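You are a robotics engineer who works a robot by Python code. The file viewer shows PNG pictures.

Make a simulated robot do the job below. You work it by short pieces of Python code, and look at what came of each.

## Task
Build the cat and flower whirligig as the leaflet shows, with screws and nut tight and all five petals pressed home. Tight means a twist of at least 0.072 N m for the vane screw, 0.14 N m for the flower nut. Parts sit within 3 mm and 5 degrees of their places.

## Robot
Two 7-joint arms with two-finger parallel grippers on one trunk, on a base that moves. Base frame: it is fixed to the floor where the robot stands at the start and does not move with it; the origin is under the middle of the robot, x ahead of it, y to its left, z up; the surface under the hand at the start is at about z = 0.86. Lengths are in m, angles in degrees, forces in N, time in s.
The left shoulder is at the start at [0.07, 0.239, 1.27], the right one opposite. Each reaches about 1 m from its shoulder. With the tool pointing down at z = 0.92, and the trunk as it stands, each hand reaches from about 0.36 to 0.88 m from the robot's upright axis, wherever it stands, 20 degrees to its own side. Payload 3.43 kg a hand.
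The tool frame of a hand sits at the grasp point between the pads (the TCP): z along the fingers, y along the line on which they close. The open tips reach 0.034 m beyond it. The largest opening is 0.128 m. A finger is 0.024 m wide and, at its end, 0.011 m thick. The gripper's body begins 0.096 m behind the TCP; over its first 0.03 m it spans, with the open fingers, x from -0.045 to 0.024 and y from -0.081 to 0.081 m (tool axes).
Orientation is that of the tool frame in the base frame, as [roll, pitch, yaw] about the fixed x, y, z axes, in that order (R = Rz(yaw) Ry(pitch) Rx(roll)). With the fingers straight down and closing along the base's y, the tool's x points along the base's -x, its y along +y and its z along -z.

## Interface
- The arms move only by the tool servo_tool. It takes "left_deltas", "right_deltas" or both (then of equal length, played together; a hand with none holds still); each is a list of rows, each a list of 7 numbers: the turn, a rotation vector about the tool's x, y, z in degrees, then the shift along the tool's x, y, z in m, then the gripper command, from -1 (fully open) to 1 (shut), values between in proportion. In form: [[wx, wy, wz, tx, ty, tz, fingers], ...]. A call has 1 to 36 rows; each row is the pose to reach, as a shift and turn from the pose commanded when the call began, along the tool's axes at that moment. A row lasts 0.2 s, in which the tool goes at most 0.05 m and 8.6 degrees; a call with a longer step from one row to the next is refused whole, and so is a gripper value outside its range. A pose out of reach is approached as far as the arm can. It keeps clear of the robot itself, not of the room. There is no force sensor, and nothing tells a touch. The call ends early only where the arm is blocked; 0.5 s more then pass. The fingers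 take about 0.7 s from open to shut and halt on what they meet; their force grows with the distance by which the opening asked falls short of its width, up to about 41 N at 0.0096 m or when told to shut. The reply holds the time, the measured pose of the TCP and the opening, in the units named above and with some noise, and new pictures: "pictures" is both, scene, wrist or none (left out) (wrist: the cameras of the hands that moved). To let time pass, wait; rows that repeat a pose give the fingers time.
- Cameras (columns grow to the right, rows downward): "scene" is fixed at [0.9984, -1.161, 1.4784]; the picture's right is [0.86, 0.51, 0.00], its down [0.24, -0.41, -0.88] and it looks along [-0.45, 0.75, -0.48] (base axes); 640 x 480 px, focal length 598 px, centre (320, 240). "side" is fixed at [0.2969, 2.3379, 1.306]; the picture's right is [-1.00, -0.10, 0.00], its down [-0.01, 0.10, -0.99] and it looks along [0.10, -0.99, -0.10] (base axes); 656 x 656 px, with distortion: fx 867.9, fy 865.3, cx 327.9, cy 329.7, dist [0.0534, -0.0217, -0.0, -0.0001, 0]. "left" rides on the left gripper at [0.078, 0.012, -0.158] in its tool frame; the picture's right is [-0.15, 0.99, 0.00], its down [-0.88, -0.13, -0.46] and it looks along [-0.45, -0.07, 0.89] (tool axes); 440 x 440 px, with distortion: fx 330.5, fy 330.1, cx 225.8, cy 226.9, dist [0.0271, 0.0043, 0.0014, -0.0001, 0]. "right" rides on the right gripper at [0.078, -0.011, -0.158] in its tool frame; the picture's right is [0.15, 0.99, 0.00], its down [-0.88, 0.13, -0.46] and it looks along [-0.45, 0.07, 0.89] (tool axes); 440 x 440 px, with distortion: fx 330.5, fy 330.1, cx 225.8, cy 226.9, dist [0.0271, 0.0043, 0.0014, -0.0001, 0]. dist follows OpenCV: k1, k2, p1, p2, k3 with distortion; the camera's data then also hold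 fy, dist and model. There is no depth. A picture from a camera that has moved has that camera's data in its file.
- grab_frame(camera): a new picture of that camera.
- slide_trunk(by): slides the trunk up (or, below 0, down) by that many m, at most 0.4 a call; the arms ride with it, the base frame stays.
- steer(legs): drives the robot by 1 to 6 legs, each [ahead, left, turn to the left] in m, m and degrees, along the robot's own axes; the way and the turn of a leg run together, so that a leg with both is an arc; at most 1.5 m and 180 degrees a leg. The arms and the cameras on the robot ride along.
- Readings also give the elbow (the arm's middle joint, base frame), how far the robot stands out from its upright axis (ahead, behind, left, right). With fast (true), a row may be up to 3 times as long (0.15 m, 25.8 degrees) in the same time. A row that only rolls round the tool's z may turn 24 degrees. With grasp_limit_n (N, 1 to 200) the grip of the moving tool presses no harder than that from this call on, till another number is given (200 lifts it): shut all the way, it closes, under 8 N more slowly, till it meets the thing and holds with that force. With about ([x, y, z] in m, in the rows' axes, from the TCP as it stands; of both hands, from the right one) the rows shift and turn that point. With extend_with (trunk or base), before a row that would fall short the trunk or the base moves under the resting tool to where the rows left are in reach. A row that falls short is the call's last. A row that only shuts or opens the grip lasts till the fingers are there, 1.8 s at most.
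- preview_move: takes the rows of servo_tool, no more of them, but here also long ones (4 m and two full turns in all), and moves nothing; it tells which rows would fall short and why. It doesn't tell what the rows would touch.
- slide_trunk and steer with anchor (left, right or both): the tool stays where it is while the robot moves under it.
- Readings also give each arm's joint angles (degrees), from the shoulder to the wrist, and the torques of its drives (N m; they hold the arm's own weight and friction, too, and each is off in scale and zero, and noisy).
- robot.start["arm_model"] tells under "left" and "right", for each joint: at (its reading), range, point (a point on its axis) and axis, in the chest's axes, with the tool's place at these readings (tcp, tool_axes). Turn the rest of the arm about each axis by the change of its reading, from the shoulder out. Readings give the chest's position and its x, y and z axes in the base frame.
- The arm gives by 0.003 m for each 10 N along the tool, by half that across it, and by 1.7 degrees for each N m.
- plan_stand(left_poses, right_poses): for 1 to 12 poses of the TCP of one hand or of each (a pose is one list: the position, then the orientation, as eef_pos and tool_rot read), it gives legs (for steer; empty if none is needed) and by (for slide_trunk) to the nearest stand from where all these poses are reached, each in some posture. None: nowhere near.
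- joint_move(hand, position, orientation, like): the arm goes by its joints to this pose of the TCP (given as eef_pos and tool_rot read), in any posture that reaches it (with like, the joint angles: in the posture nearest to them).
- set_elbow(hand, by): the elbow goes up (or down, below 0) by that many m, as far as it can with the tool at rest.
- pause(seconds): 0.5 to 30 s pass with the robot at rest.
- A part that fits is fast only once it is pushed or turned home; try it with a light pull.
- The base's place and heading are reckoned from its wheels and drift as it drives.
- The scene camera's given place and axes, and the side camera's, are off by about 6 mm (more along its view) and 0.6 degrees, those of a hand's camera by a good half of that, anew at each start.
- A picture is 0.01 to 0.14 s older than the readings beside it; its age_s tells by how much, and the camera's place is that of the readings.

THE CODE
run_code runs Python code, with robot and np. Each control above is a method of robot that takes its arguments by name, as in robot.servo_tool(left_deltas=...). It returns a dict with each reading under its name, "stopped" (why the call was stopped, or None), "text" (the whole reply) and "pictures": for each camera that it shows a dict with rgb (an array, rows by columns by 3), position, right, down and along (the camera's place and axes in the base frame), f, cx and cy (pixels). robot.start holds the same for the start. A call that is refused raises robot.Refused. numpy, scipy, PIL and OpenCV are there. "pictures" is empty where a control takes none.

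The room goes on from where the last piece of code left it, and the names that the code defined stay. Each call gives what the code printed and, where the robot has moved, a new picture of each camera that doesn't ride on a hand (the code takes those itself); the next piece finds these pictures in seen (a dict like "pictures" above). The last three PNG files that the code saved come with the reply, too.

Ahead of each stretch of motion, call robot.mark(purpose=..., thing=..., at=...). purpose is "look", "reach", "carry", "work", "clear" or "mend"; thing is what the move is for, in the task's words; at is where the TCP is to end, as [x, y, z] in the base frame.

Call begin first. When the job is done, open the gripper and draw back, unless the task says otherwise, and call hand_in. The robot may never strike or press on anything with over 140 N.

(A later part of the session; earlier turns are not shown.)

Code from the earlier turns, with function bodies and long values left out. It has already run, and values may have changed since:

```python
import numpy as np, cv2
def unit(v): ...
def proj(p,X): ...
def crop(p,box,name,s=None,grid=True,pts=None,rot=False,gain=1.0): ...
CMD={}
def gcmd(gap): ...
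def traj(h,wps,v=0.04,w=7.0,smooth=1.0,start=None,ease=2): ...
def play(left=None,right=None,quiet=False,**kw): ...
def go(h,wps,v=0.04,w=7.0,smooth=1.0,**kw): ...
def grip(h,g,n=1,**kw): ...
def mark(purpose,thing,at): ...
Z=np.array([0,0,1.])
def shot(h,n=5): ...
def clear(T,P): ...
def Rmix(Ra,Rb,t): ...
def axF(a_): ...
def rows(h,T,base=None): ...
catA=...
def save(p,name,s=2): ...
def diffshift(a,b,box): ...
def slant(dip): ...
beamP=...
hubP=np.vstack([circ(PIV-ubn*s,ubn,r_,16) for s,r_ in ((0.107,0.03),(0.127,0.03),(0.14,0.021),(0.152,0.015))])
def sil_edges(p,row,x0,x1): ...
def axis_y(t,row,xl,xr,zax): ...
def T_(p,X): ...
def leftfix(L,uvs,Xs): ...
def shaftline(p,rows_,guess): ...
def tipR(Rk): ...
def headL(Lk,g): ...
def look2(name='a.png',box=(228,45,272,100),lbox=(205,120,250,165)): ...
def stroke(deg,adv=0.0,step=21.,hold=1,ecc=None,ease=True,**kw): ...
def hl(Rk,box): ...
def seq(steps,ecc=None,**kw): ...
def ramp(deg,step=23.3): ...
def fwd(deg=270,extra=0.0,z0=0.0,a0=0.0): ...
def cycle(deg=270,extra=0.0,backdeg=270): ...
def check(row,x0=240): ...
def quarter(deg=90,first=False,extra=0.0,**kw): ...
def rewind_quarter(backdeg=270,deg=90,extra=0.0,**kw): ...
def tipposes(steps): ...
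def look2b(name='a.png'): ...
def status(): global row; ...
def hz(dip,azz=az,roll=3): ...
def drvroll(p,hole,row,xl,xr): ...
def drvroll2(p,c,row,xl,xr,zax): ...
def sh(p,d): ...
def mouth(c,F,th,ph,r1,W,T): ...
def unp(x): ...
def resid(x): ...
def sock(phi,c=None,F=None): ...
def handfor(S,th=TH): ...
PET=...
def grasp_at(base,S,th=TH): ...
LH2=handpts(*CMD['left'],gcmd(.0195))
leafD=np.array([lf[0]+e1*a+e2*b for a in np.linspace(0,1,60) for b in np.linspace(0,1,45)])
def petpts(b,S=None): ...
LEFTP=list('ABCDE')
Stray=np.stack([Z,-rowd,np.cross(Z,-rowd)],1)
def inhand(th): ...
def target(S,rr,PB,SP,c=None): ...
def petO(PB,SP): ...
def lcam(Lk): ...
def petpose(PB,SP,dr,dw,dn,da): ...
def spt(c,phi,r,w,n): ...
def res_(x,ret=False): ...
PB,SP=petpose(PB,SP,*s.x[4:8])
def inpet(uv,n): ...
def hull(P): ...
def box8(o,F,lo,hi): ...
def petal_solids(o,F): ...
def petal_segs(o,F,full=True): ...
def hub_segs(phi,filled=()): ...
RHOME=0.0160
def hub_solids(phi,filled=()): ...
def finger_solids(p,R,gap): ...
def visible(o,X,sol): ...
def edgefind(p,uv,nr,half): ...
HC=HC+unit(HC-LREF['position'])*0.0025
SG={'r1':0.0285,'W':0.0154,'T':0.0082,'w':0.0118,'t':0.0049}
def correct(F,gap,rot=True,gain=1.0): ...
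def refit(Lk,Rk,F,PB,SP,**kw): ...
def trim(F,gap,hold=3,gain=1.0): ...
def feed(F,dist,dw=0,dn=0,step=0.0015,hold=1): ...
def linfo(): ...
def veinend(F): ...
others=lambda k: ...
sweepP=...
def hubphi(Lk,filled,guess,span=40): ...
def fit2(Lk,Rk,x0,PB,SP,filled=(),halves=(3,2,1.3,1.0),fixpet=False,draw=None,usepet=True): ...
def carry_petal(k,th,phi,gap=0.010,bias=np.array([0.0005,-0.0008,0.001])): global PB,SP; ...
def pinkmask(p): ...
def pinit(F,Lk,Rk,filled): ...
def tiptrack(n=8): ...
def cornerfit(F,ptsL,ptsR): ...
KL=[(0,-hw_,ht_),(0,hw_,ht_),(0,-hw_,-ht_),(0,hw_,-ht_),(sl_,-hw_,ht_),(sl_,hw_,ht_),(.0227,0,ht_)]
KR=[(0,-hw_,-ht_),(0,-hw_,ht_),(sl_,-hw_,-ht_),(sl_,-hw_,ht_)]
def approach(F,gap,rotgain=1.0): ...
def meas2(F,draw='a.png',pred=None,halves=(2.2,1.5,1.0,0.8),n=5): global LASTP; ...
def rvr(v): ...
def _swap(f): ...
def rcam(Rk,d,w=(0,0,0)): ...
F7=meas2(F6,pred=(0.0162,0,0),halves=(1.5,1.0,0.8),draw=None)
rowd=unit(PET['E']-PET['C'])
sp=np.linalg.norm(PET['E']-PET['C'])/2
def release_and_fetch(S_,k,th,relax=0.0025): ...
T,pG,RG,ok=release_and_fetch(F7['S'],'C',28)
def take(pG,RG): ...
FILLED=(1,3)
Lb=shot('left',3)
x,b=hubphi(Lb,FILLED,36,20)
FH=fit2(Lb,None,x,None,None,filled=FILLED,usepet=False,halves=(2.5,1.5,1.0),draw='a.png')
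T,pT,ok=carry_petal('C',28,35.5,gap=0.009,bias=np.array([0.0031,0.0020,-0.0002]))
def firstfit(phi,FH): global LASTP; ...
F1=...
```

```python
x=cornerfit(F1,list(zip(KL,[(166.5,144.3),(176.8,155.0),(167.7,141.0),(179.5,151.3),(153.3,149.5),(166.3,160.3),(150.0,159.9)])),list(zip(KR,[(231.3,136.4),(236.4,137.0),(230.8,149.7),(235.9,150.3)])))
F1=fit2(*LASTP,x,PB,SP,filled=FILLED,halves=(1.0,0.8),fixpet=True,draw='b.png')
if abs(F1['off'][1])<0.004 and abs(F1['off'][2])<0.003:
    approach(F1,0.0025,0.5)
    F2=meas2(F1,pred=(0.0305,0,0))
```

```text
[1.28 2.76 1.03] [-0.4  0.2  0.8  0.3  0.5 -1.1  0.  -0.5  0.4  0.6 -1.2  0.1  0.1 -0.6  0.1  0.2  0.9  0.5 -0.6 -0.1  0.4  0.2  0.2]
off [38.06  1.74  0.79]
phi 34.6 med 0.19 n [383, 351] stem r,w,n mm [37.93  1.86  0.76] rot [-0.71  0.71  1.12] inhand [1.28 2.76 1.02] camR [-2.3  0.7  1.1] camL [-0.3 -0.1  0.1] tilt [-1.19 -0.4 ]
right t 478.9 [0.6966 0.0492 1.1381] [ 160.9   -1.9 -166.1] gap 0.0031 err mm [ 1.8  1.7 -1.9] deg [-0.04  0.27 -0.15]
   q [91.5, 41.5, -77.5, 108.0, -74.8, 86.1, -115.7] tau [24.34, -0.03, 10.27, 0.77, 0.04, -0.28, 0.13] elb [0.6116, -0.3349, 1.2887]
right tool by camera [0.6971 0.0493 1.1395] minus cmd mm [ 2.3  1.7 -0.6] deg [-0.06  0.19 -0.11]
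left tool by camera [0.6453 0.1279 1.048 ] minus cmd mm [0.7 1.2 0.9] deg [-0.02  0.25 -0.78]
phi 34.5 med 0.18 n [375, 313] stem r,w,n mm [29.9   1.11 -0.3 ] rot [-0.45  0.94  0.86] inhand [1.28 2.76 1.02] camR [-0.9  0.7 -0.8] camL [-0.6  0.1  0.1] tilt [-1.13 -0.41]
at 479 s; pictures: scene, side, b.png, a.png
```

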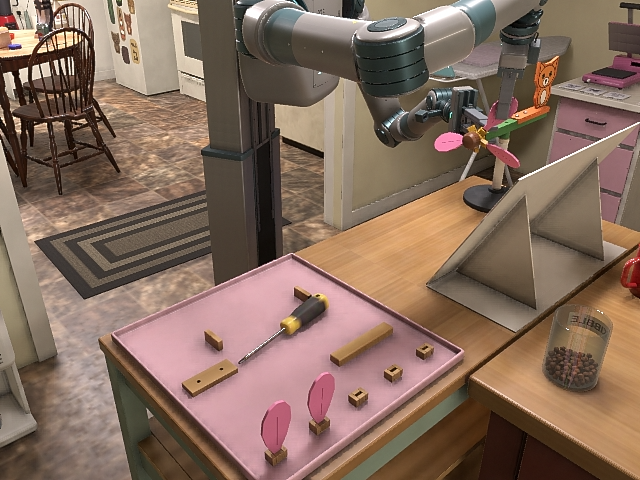

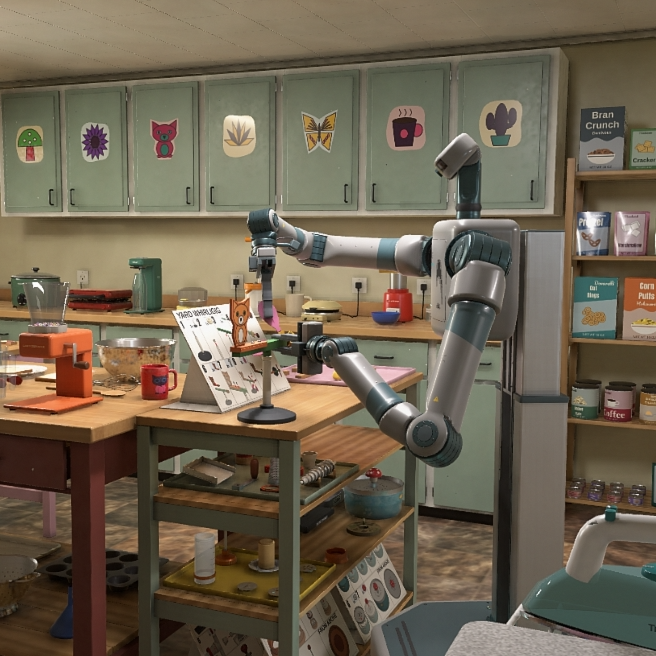

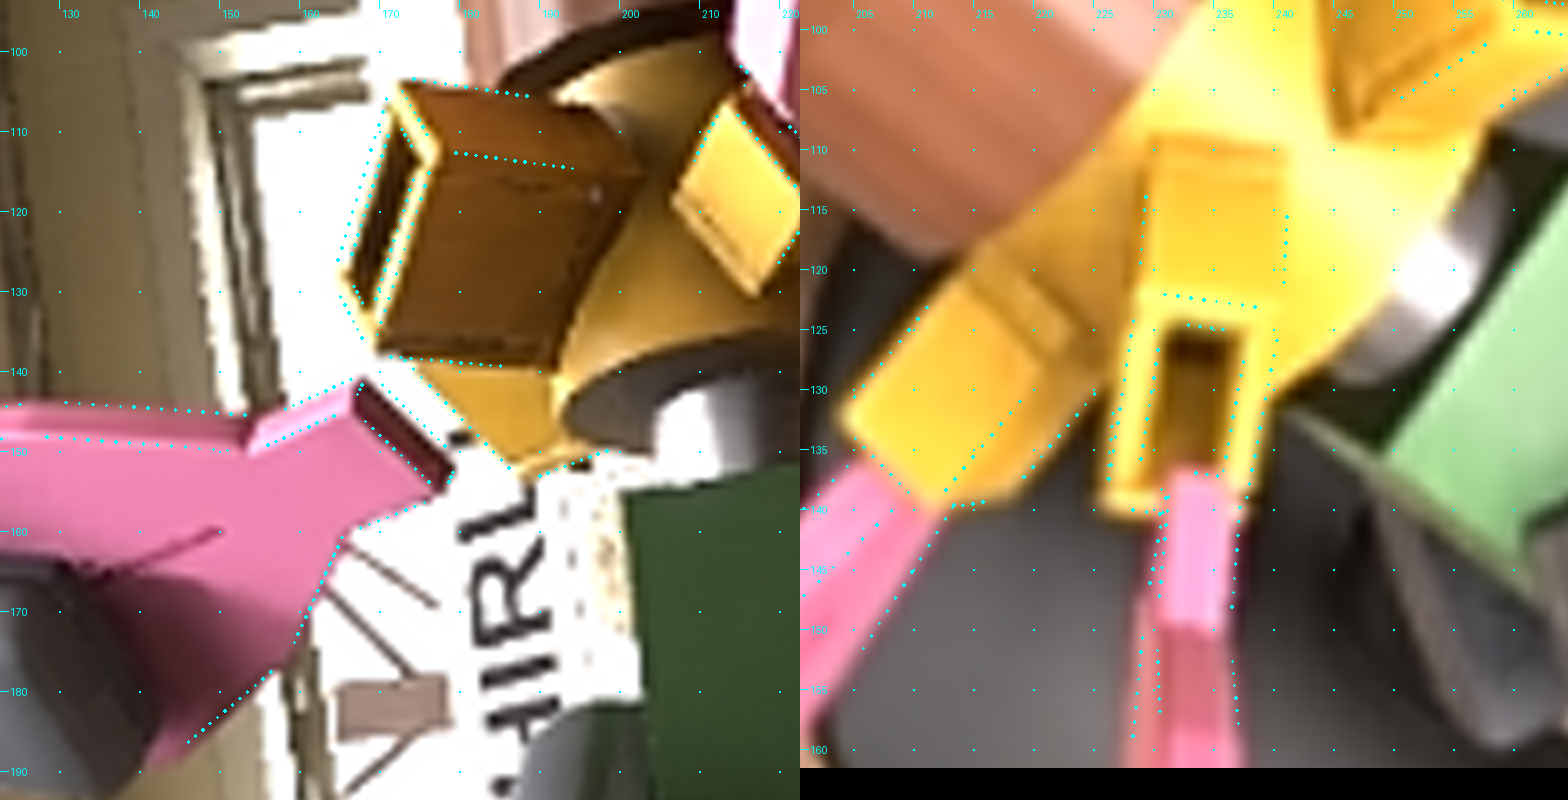

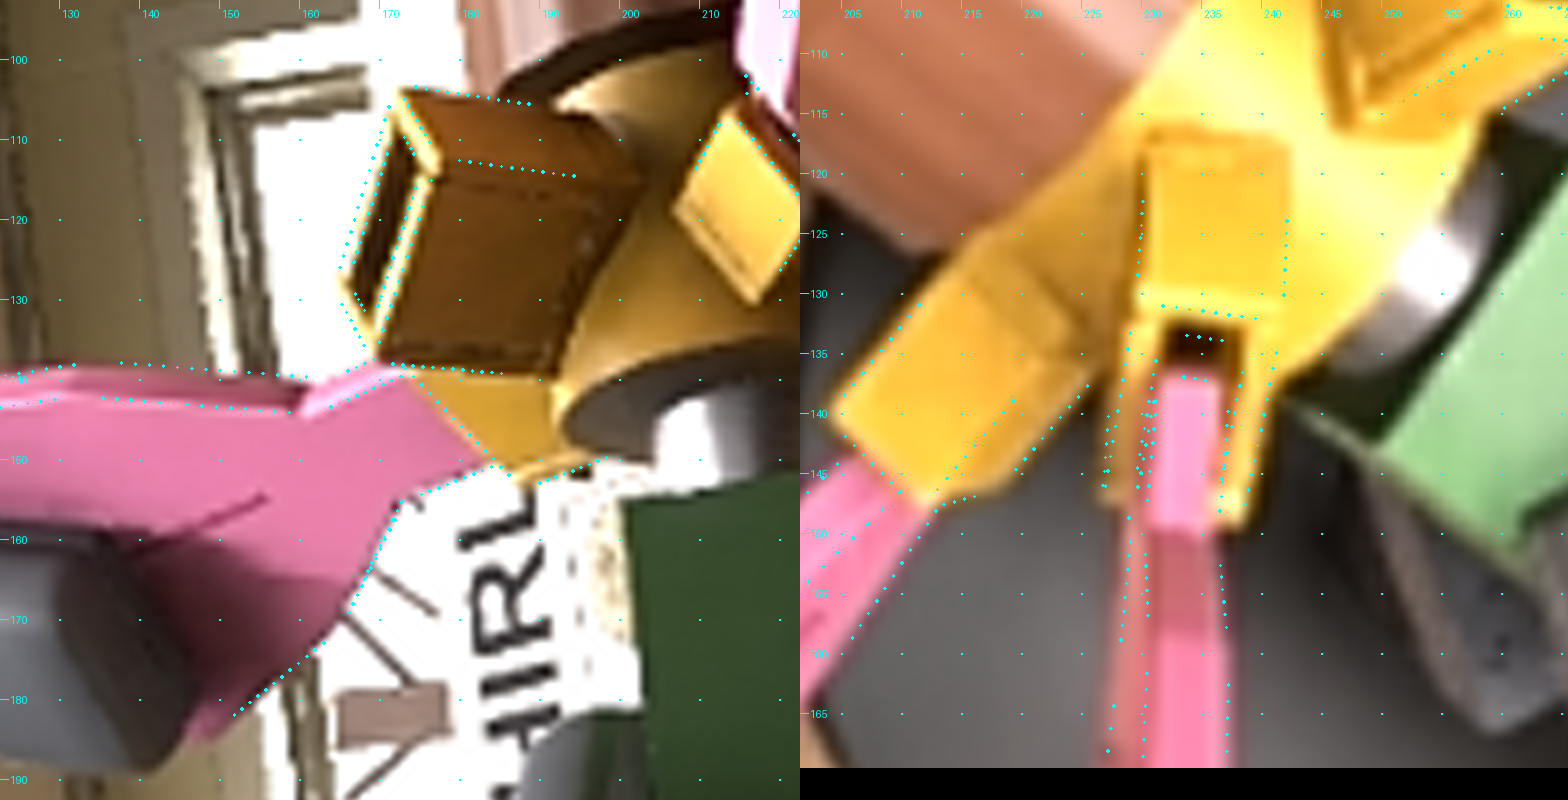

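```python
feed(F2,0.0005,dw=-0.0012,dn=0.0003,hold=2)
F3=meas2(F2,pred=(0.0295,0,0))
```

```text
right t 479.7 [0.6972 0.0475 1.1402] [ 160.9   -1.9 -166.2] gap 0.0031 err mm [ 3.7  0.  -0.1] deg [-0.04  0.27 -0.25]
   q [91.5, 41.6, -77.5, 108.3, -74.7, 86.0, -115.5] tau [24.02, -0.2, 10.08, 0.29, -0.06, -0.35, 0.05] elb [0.6139, -0.3374, 1.2903]
right tool by camera [0.6964 0.0487 1.1389] minus cmd mm [ 2.9  1.2 -1.3] deg [-0.07  0.2  -0.13]
left tool by camera [0.6454 0.1279 1.048 ] minus cmd mm [0.7 1.2 0.9] deg [-0.03  0.25 -0.77]
phi 34.6 med 0.17 n [378, 332] stem r,w,n mm [29.58 -0.18 -0.37] rot [-0.47  1.15  0.93] inhand [1.27 2.76 1.02] camR [-1.   0.4 -0.3] camL [-0.6  0.1  0.1] tilt [-1.14 -0.44]
at 480 s; pictures: scene, side, a.png
```

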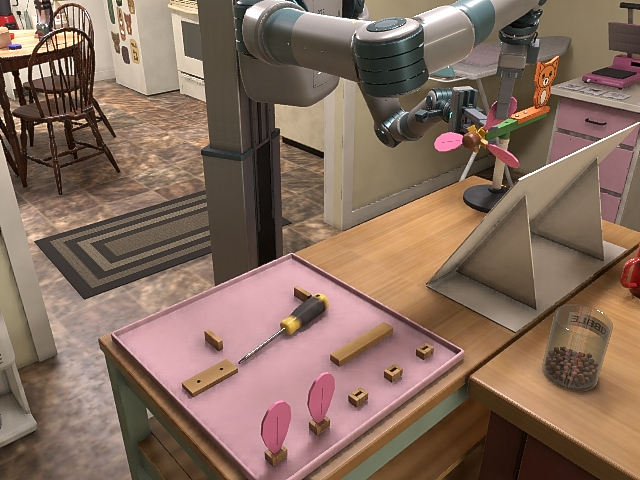

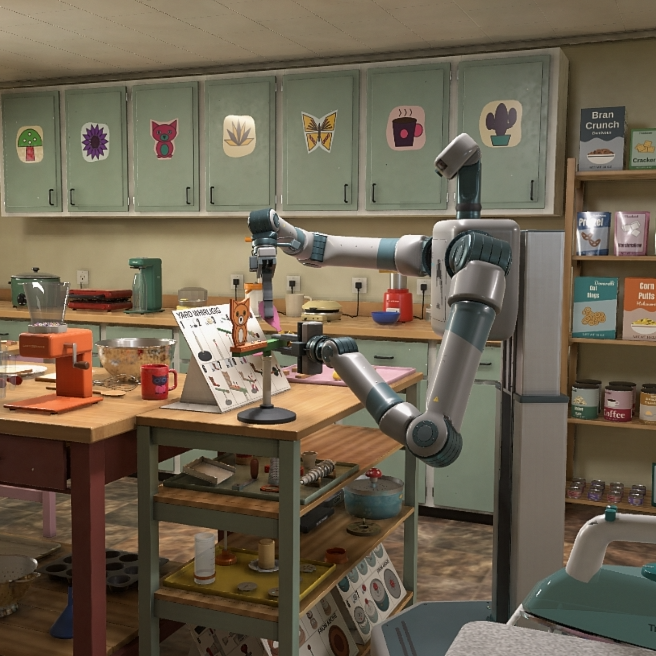

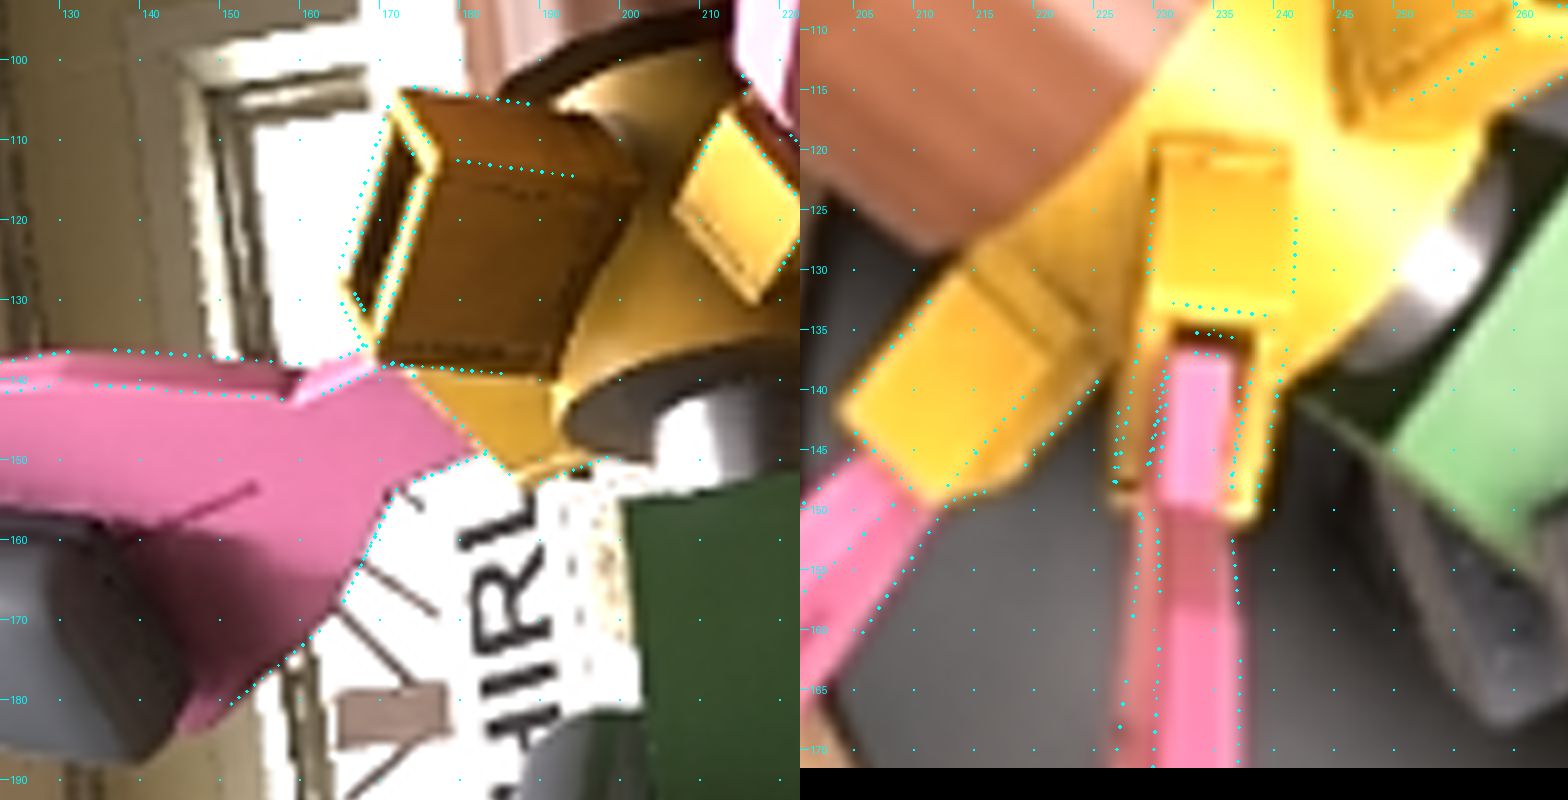

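```python
import inspect
mark('work','petal 3',CMD['right'][0])
feed(F3,0.004,dn=+0.0004,step=0.001)
F4=meas2(F3,pred=(0.0255,0,0))
```

```text
right t 481.1 [0.6936 0.0499 1.1343] [ 160.9   -1.8 -166.2] gap 0.0031 err mm [ 2.4  1.4 -2.8] deg [-0.02  0.17 -0.25]
   q [91.2, 41.7, -77.6, 109.0, -75.1, 85.7, -115.1] tau [23.46, 0.12, 9.83, 0.4, -0.1, -0.46, 0.1] elb [0.6117, -0.3381, 1.2867]
right tool by camera [0.694  0.049  1.1356] minus cmd mm [ 2.8  0.5 -1.5] deg [-0.21  0.21 -0.21]
left tool by camera [0.6453 0.1278 1.048 ] minus cmd mm [0.7 1.1 0.9] deg [-0.02  0.25 -0.79]
phi 34.8 med 0.18 n [361, 314] stem r,w,n mm [25.09 -0.23  0.01] rot [0.32 0.34 1.  ] inhand [1.27 2.76 1.02] camR [-1.4  0.9 -0.5] camL [-0.4  0.3  0.1] tilt [-0.04 -0.54]
at 481 s; pictures: scene, side, a.png
```

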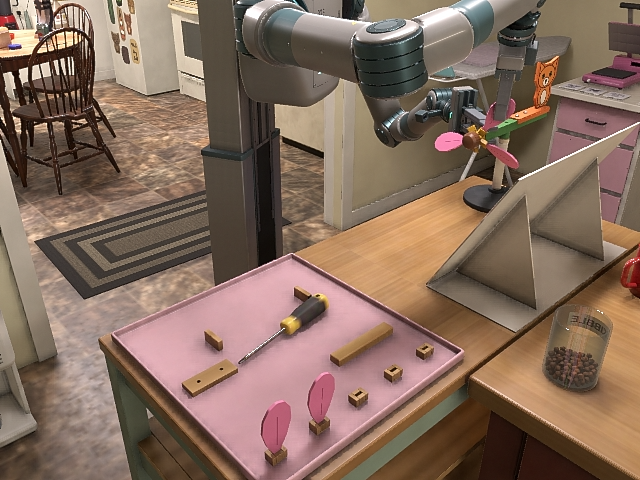

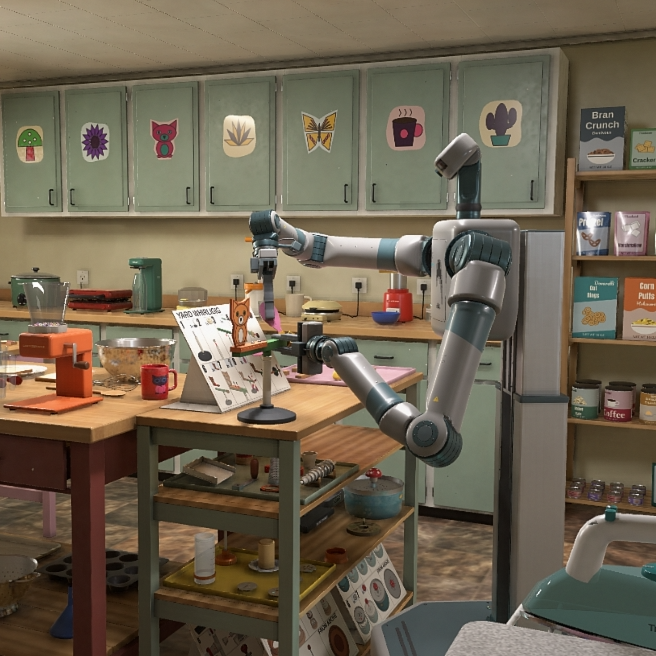

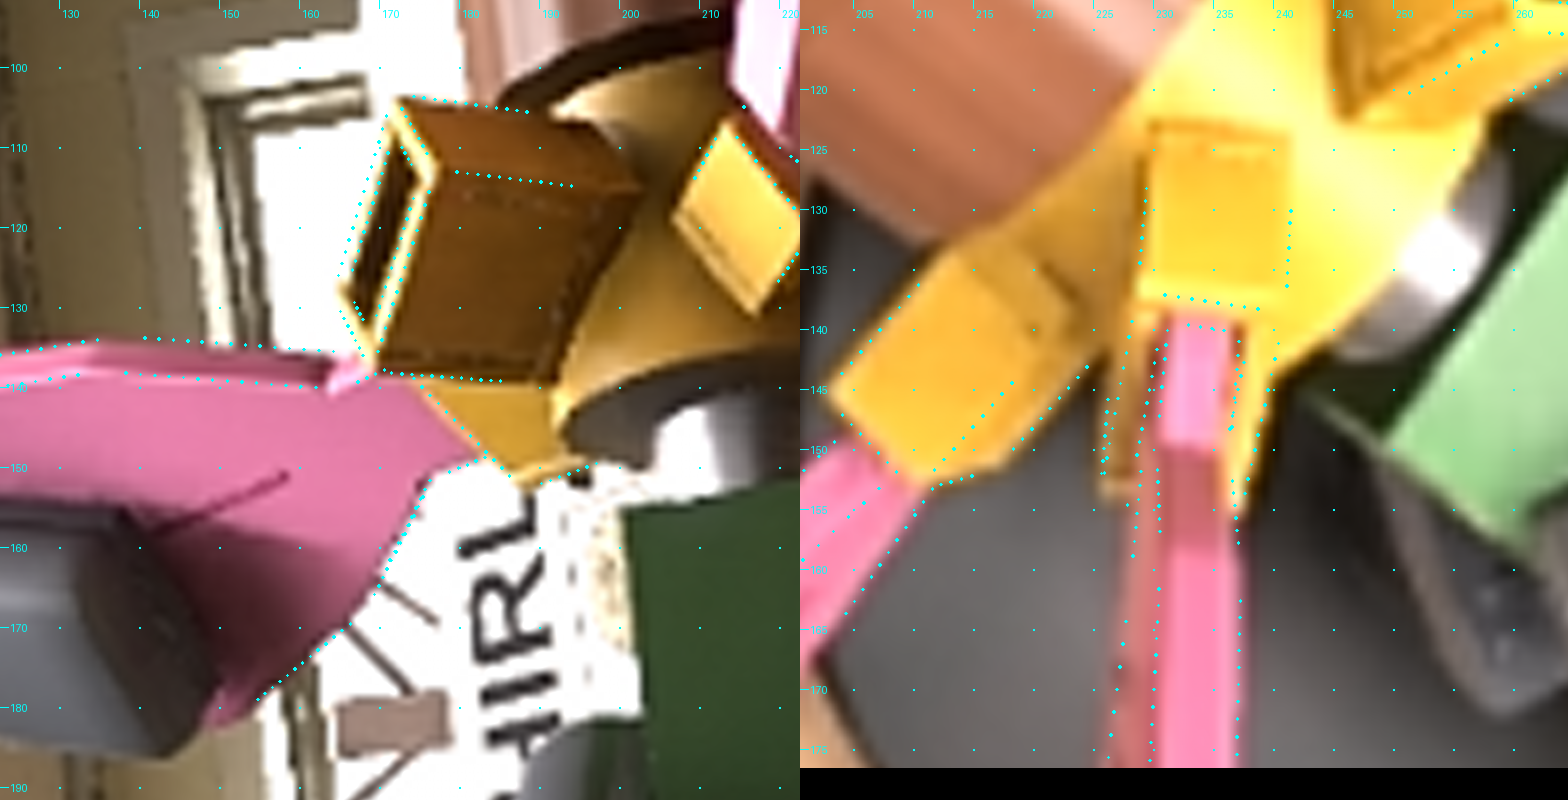

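```python
feed(F4,0.007)
F5=meas2(F4,pred=(0.0183,0,0))
```

```text
right t 482.4 [0.6889 0.051  1.1307] [ 160.9   -1.8 -166.2] gap 0.0031 err mm [ 1.5  1.4 -0.7] deg [-0.02  0.17 -0.25]
   q [90.7, 41.8, -77.7, 109.7, -75.6, 85.2, -114.6] tau [23.36, 0.31, 10.61, 0.76, -0.13, -0.33, 0.09] elb [0.6115, -0.3363, 1.2844]
right tool by camera [0.6899 0.05   1.1303] minus cmd mm [ 2.5  0.4 -1.1] deg [-0.04  0.21 -0.11]
left tool by camera [0.6453 0.1279 1.048 ] minus cmd mm [0.7 1.2 0.9] deg [-0.02  0.25 -0.78]
phi 35.1 med 0.16 n [344, 304] stem r,w,n mm [18.95 -0.27 -0.02] rot [0.18 0.37 0.76] inhand [1.27 2.75 1.02] camR [-0.5  0.9 -0.2] camL [-0.3  0.2  0.1] tilt [-0.25 -0.47]
at 482 s; pictures: scene, side, a.png
```

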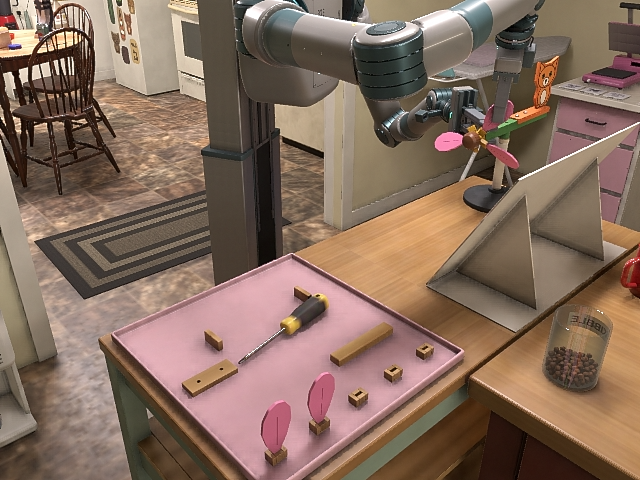

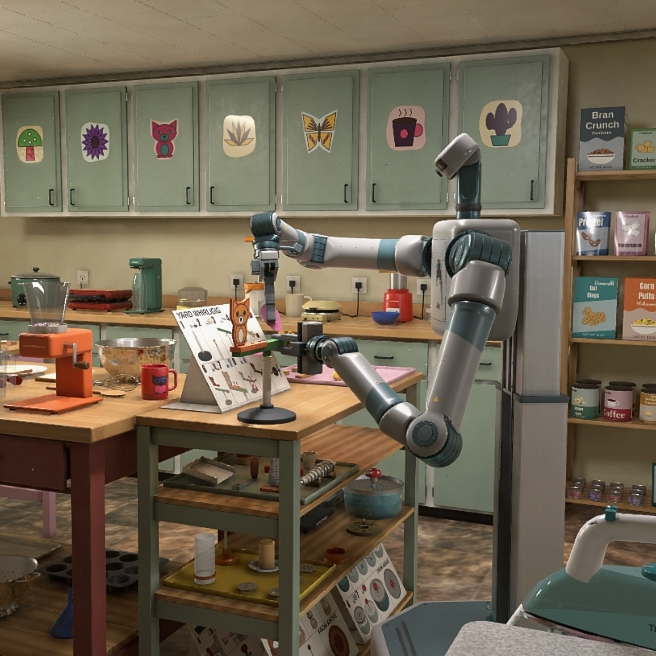

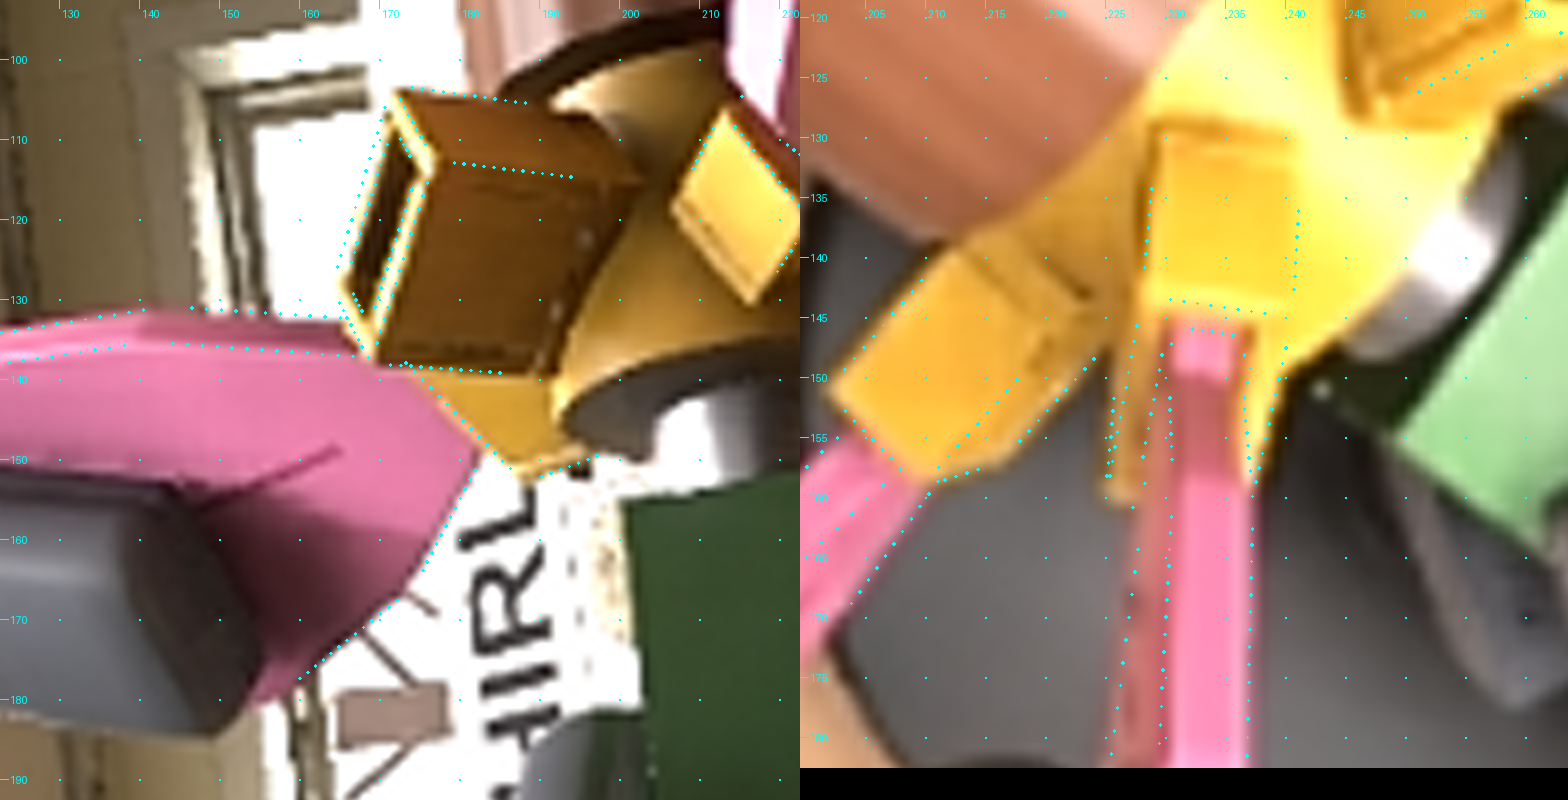

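```python
feed(F5,0.0085,step=0.0014,hold=2)
F6=meas2(F5,pred=(0.0163,0,0))
P_press=LASTP
linfo()
```

```text
right t 484.3 [0.685  0.0508 1.1263] [ 160.8   -1.4 -166.4] gap 0.0031 err mm [ 2.3 -0.2  1.9] deg [ 0.17 -0.19 -0.45]
   q [90.3, 42.0, -77.7, 110.8, -76.3, 84.6, -113.8] tau [19.48, -2.28, 7.11, 2.63, 1.21, -0.03, 0.05] elb [0.6135, -0.3428, 1.2807]
right tool by camera [0.6863 0.0503 1.1262] minus cmd mm [ 3.6 -0.6  1.8] deg [ 0.02 -0.12 -0.23]
left tool by camera [0.6444 0.1268 1.0473] minus cmd mm [-0.3  0.1  0.2] deg [ 0.73  0.18 -1.52]
phi 35.3 med 0.19 n [342, 255] stem r,w,n mm [15.8   0.04  0.39] rot [ 0.09 -0.26 -0.34] inhand [1.27 2.75 1.02] camR [0.8 3.1 2. ] camL [0.1 0.4 0.2] tilt [-1.    0.07]
   left [17.77, -0.65, 5.39, 7.44, 0.73, -1.58, 0.76] [0.6455, 0.1284, 1.0475] [-90.6, 0.5, -136.3]
at 484 s; pictures: scene, side, a.png
```

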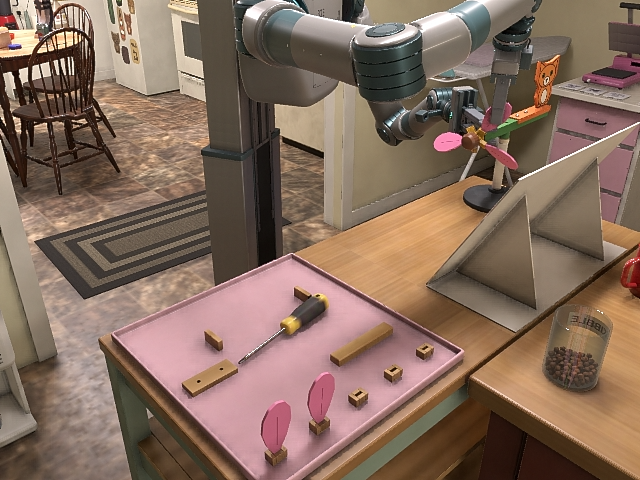

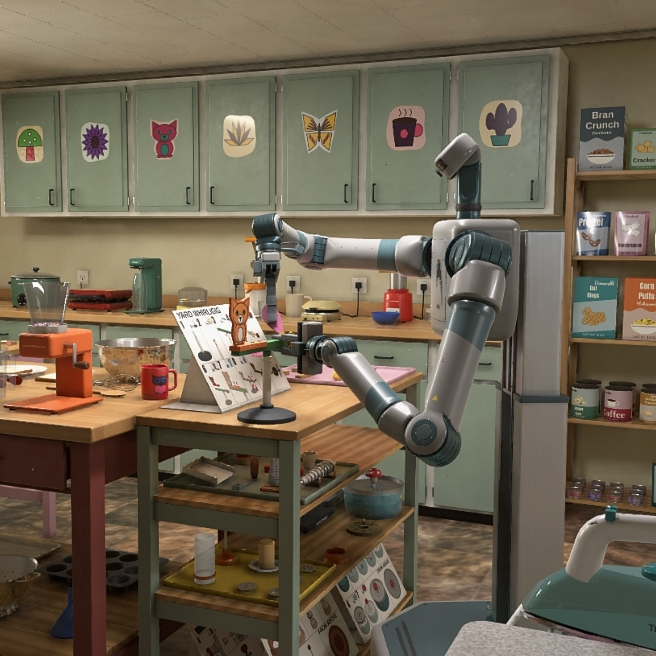

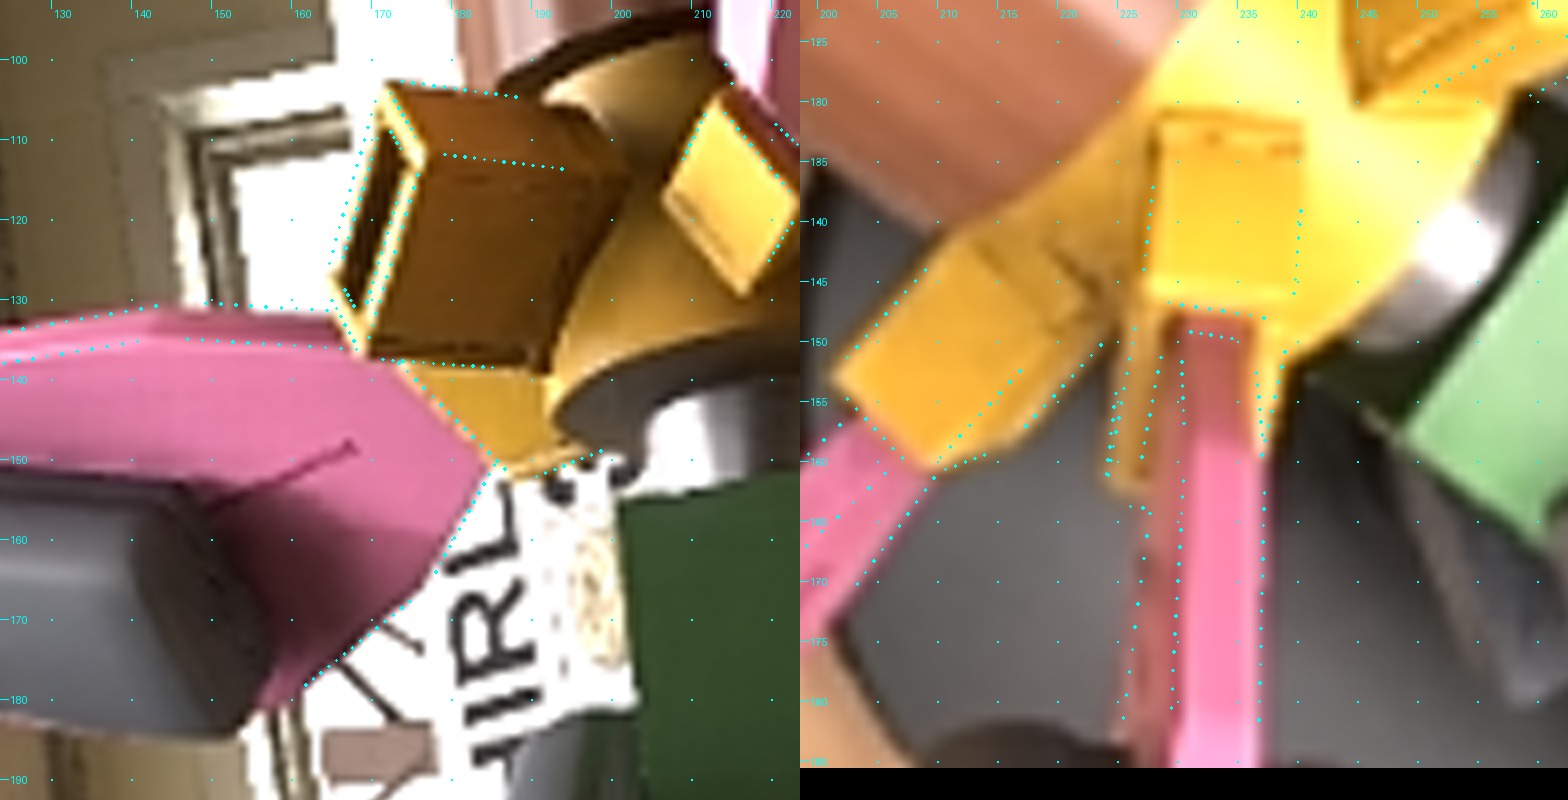

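```python
feed(F6,-0.0095,step=0.0025)
F7=meas2(F6,pred=(0.0162,0,0))
print(diffshift(P_press[1],LASTP[1],(205,112,262,148)))
linfo()
```

```text
right t 485.5 [0.6889 0.0509 1.1304] [ 161.    -1.9 -166.1] gap 0.0031 err mm [ 1.   1.5 -1.8] deg [-0.14  0.24 -0.15]
   q [90.4, 41.7, -77.6, 109.9, -75.9, 85.2, -114.5] tau [25.84, -0.39, 11.74, -0.78, -0.09, -0.49, 0.02] elb [0.6107, -0.3396, 1.2832]
right tool by camera [0.689  0.0501 1.1298] minus cmd mm [ 1.   0.7 -2.3] deg [-0.19  0.21  0.04]
left tool by camera [0.6461 0.1276 1.0476] minus cmd mm [1.4 0.8 0.5] deg [-0.21  0.36 -0.56]
phi 35.7 med 0.20 n [337, 297] stem r,w,n mm [16.5  -0.07  0.33] rot [0.03 0.15 0.17] inhand [1.26 2.75 1.02] camR [-0.7  1.3 -1.9] camL [-0.1  0.8 -0.5] tilt [-0.51 -0.64]
((0.3630210233963673, -0.32012342095437063), 0.9261009236176808)
   left [15.48, 0.61, 4.2, 6.92, 0.47, -0.52, 0.3] [0.6461, 0.126, 1.0482] [-90.0, -0.3, -135.5]
at 486 s; pictures: scene, side, a.png
```

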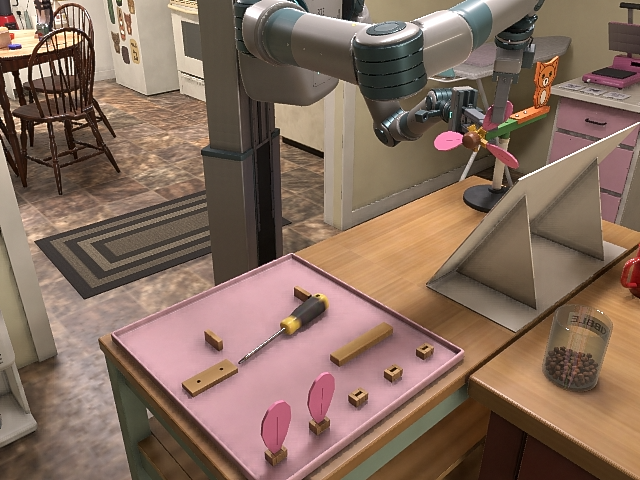

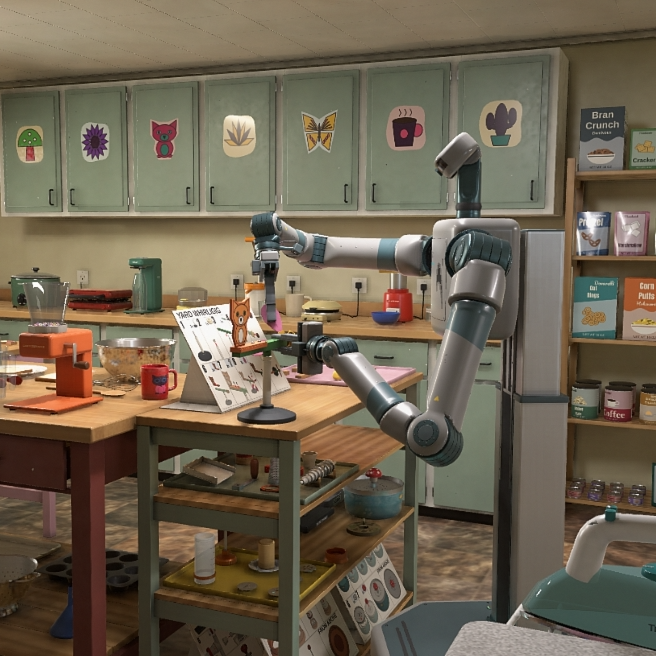

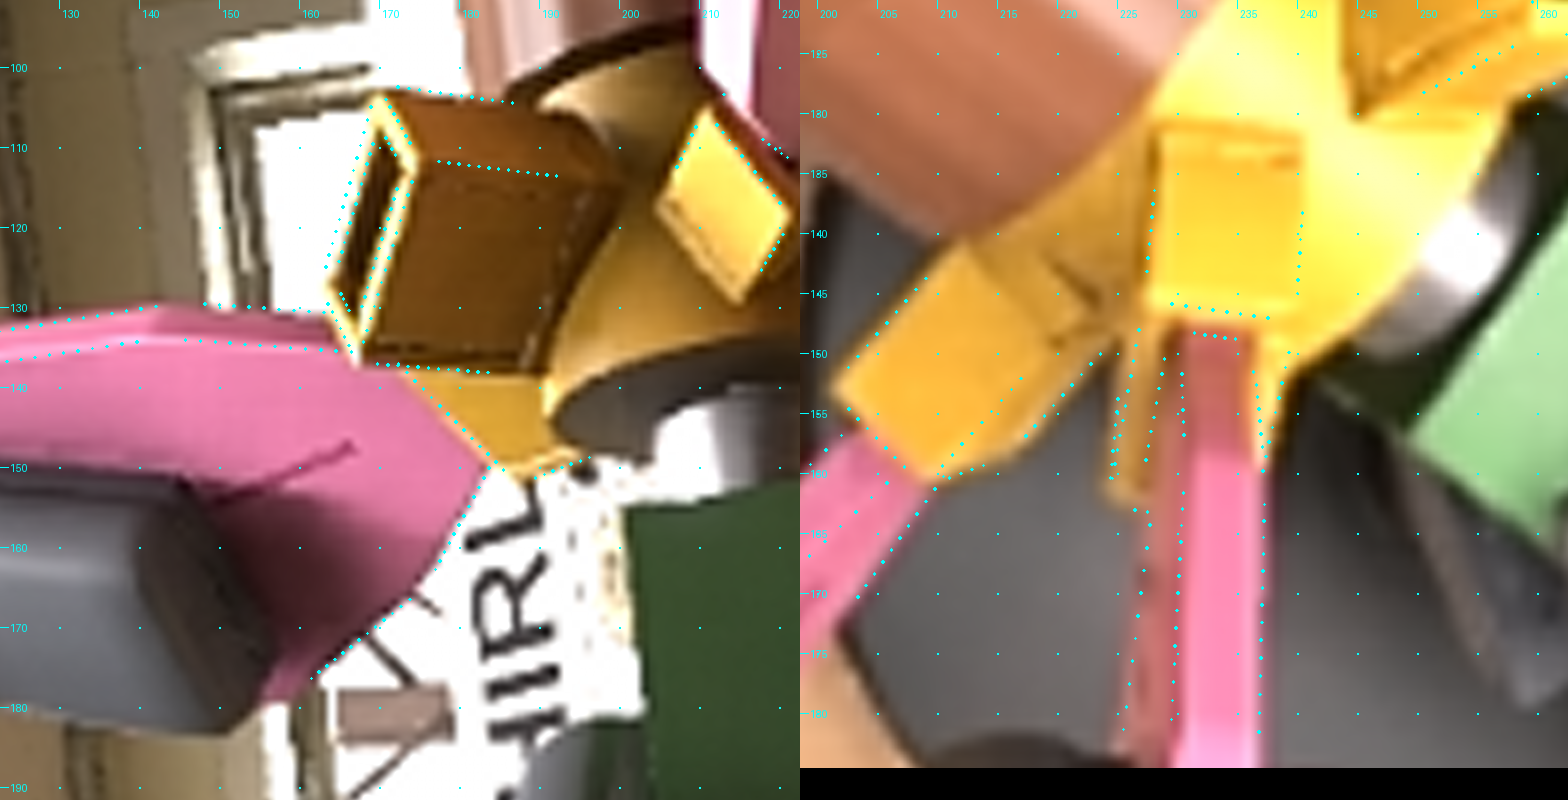

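```python
import types
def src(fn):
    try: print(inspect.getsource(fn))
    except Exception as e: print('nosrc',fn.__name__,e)
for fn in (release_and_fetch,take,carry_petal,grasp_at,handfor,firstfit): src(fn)
print(PET, LEFTP)
```

```text
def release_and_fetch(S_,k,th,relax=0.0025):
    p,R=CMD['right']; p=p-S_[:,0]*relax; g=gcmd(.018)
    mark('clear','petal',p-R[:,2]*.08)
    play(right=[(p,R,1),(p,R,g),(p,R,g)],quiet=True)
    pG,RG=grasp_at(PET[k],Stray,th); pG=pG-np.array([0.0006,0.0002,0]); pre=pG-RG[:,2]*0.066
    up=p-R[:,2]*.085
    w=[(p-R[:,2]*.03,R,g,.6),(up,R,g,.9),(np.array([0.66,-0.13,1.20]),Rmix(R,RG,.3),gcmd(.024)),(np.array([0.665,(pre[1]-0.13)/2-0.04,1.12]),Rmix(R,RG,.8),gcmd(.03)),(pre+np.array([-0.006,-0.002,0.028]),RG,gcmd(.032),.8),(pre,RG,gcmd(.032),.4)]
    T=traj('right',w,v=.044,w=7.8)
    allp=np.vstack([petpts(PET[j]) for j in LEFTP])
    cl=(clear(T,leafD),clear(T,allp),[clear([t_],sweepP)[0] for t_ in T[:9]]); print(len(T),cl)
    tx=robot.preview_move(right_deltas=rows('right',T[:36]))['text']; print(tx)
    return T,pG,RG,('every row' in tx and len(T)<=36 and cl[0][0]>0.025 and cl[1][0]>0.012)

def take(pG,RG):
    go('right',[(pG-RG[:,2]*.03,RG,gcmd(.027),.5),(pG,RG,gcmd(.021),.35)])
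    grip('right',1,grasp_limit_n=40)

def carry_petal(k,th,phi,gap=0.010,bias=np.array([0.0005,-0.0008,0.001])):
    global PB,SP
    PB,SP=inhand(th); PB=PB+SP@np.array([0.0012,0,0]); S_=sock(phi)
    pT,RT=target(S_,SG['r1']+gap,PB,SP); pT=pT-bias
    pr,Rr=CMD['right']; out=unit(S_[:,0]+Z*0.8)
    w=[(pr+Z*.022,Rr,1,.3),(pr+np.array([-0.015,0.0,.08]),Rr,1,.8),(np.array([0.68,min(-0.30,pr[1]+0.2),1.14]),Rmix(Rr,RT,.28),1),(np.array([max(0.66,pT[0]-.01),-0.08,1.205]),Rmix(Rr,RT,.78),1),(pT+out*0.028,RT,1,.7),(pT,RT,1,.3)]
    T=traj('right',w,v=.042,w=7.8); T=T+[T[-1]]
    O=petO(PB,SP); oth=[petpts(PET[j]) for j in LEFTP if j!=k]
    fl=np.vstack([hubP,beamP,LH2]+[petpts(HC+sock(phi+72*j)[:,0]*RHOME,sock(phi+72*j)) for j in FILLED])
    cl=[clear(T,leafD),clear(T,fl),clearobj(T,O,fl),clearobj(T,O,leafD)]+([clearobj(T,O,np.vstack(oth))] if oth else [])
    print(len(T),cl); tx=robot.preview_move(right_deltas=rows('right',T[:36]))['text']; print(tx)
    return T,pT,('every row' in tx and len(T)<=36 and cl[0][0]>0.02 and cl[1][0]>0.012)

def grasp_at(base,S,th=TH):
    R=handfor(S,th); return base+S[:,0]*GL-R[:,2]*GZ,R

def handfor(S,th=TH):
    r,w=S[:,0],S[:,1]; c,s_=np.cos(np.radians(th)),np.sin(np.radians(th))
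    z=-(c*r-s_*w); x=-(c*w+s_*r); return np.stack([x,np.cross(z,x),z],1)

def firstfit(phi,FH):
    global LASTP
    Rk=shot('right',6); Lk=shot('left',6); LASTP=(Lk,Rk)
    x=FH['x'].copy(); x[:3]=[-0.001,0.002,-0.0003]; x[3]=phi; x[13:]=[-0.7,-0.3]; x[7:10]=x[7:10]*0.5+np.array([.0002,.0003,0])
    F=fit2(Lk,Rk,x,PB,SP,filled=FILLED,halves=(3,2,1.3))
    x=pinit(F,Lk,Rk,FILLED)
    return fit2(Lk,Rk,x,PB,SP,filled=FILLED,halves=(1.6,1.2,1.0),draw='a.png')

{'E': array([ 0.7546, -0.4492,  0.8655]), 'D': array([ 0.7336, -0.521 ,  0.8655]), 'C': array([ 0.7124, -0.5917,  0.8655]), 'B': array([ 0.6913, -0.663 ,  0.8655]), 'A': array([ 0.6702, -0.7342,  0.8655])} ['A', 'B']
at 486 s; pictures: none, as the robot has not moved
```

```python
for th in (40,45,50,55):
    for phi in (70,74):
        PB_,SP_=inhand(th); S_=sock(phi)
        out=[]
        for r in (SG['r1']+0.03,SG['r1']+0.009,0.012):
            pT,RT=target(S_,r,PB_,SP_)
            fl=np.vstack([hubP,beamP,LH2]+[petpts(HC+sock(phi+72*j)[:,0]*RHOME,sock(phi+72*j)) for j in (1,2,4)])
            out.append((round(clear([(pT,RT,1)],leafD)[0],3),round(clear([(pT,RT,1)],fl)[0],3),round(clear([(pT,RT,1)],catA)[0],3)))
        pT,RT=target(S_,0.012,PB_,SP_)
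        print(th,phi,pT.round(3),RT[:,2].round(2),out)
    pG,RG=grasp_at(PET['B'],Stray,th)
    print('  grasp',pG.round(3),RG[:,2].round(2),clear([(pG,RG,gcmd(.03))],petpts(PET['A'])),clear([(pG,RG,gcmd(.03))],leafD))
```

```text
40 70 [0.721 0.043 1.085] [-0.42  0.5  -0.76] [(np.float64(0.028), np.float64(0.074), np.float64(0.231)), (np.float64(0.042), np.float64(0.052), np.float64(0.224)), (np.float64(0.059), np.float64(0.027), np.float64(0.216))]
40 74 [0.724 0.043 1.079] [-0.46  0.51 -0.72] [(np.float64(0.015), np.float64(0.074), np.float64(0.233)), (np.float64(0.03), np.float64(0.053), np.float64(0.225)), (np.float64(0.045), np.float64(0.028), np.float64(0.217))]
  grasp [ 0.694 -0.656  0.943] [-0.19 -0.61 -0.77] (np.float64(0.0321), 0, 'f1') (np.float64(0.1642), 0, 'body2')
45 70 [0.72  0.043 1.085] [-0.33  0.51 -0.79] [(np.float64(0.039), np.float64(0.074), np.float64(0.23)), (np.float64(0.053), np.float64(0.053), np.float64(0.224)), (np.float64(0.07), np.float64(0.028), np.float64(0.216))]
45 74 [0.723 0.042 1.079] [-0.39  0.53 -0.76] [(np.float64(0.025), np.float64(0.074), np.float64(0.232)), (np.float64(0.04), np.float64(0.053), np.float64(0.225)), (np.float64(0.058), np.float64(0.028), np.float64(0.218))]
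  grasp [ 0.694 -0.655  0.942] [-0.21 -0.68 -0.71] (np.float64(0.0314), 0, 'f1') (np.float64(0.1492), 0, 'body2')
50 70 [0.719 0.043 1.085] [-0.25  0.53 -0.81] [(np.float64(0.048), np.float64(0.075), np.float64(0.23)), (np.float64(0.062), np.float64(0.054), np.float64(0.223)), (np.float64(0.079), np.float64(0.029), np.float64(0.217))]
50 74 [0.722 0.042 1.08 ] [-0.3   0.54 -0.78] [(np.float64(0.036), np.float64(0.075), np.float64(0.232)), (np.float64(0.051), np.float64(0.054), np.float64(0.225)), (np.float64(0.069), np.float64(0.028), np.float64(0.218))]
  grasp [ 0.694 -0.654  0.941] [-0.22 -0.73 -0.64] (np.float64(0.0309), 0, 'f1') (np.float64(0.1359), 0, 'body2')
55 70 [0.718 0.043 1.086] [-0.17  0.53 -0.83] [(np.float64(0.057), np.float64(0.076), np.float64(0.23)), (np.float64(0.071), np.float64(0.055), np.float64(0.223)), (np.float64(0.088), np.float64(0.03), np.float64(0.217))]
55 74 [0.721 0.042 1.08 ] [-0.22  0.55 -0.81] [(np.float64(0.045), np.float64(0.076), np.float64(0.232)), (np.float64(0.06), np.float64(0.055), np.float64(0.224)), (np.float64(0.078), np.float64(0.029), np.float64(0.218))]
  grasp [ 0.694 -0.654  0.94 ] [-0.24 -0.78 -0.57] (np.float64(0.0306), 0, 'f1') (np.float64(0.1246), 0, 'body2')
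at 486 s; pictures: none, as the robot has not moved
```

```python
T,pG,RG,ok=release_and_fetch(F7['S'],'B',50)
print(ok)
if ok:
    play(right=T[:3],quiet=True) if False else None
    mark('reach','petal 4',pG)
    play(right=T)
    Rk=shot('right',3); Lk=shot('left',3)
    im=Rk['rgb'].copy()
    import cv2
    for q in petpts(PET['B'])[::3]:
        u=proj(Rk,q); 
        if 0<=u[0]<440 and 0<=u[1]<440: im[int(round(u[1])),int(round(u[0]))]=(0,255,255)
    from PIL import Image
    Image.fromarray(np.hstack([cv2.resize(im,(880,880),interpolation=cv2.INTER_CUBIC),cv2.resize(Lk['rgb'],(880,880),interpolation=cv2.INTER_CUBIC)])).save('a.png')
```

```text
28 ((np.float64(0.0612), 22, 'cam'), (np.float64(0.0171), 27, 'f1'), [np.float64(0.0), np.float64(0.0), np.float64(0.0), np.float64(0.02), np.float64(0.0416), np.float64(0.0655), np.float64(0.0883), np.float64(0.1146), np.float64(0.143)])
every row is in reach
True
right t 493.4 [ 0.7097 -0.6038  0.9836] [179.8  50.   73.1] gap 0.0306 err mm [ 1.6  2.2 -0. ] deg [-0.04 -0.12  0.16]
   q [98.1, 71.4, -124.1, 83.4, -122.4, 97.3, -46.6] tau [17.65, -4.83, 8.26, -0.02, -0.74, 0.61, 0.05] elb [0.4612, -0.5044, 1.2822]
right tool by camera [ 0.7096 -0.6032  0.9857] minus cmd mm [1.6 2.8 2. ] deg [0.04 0.01 0.11]
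left tool by camera [0.6463 0.1274 1.0473] minus cmd mm [1.6 0.7 0.2] deg [ 0.11  0.3  -0.57]
Traceback (most recent call last):
  File "code190", line 12, in <module>
    if 0<=u[0]<440 and 0<=u[1]<440: im[int(round(u[1])),int(round(u[0]))]=(0,255,255)
       ^^^^^^^^^^^
ValueError: The truth value of an array with more than one element is ambiguous. Use a.any() or a.all()
at 494 s; pictures: scene, side
```

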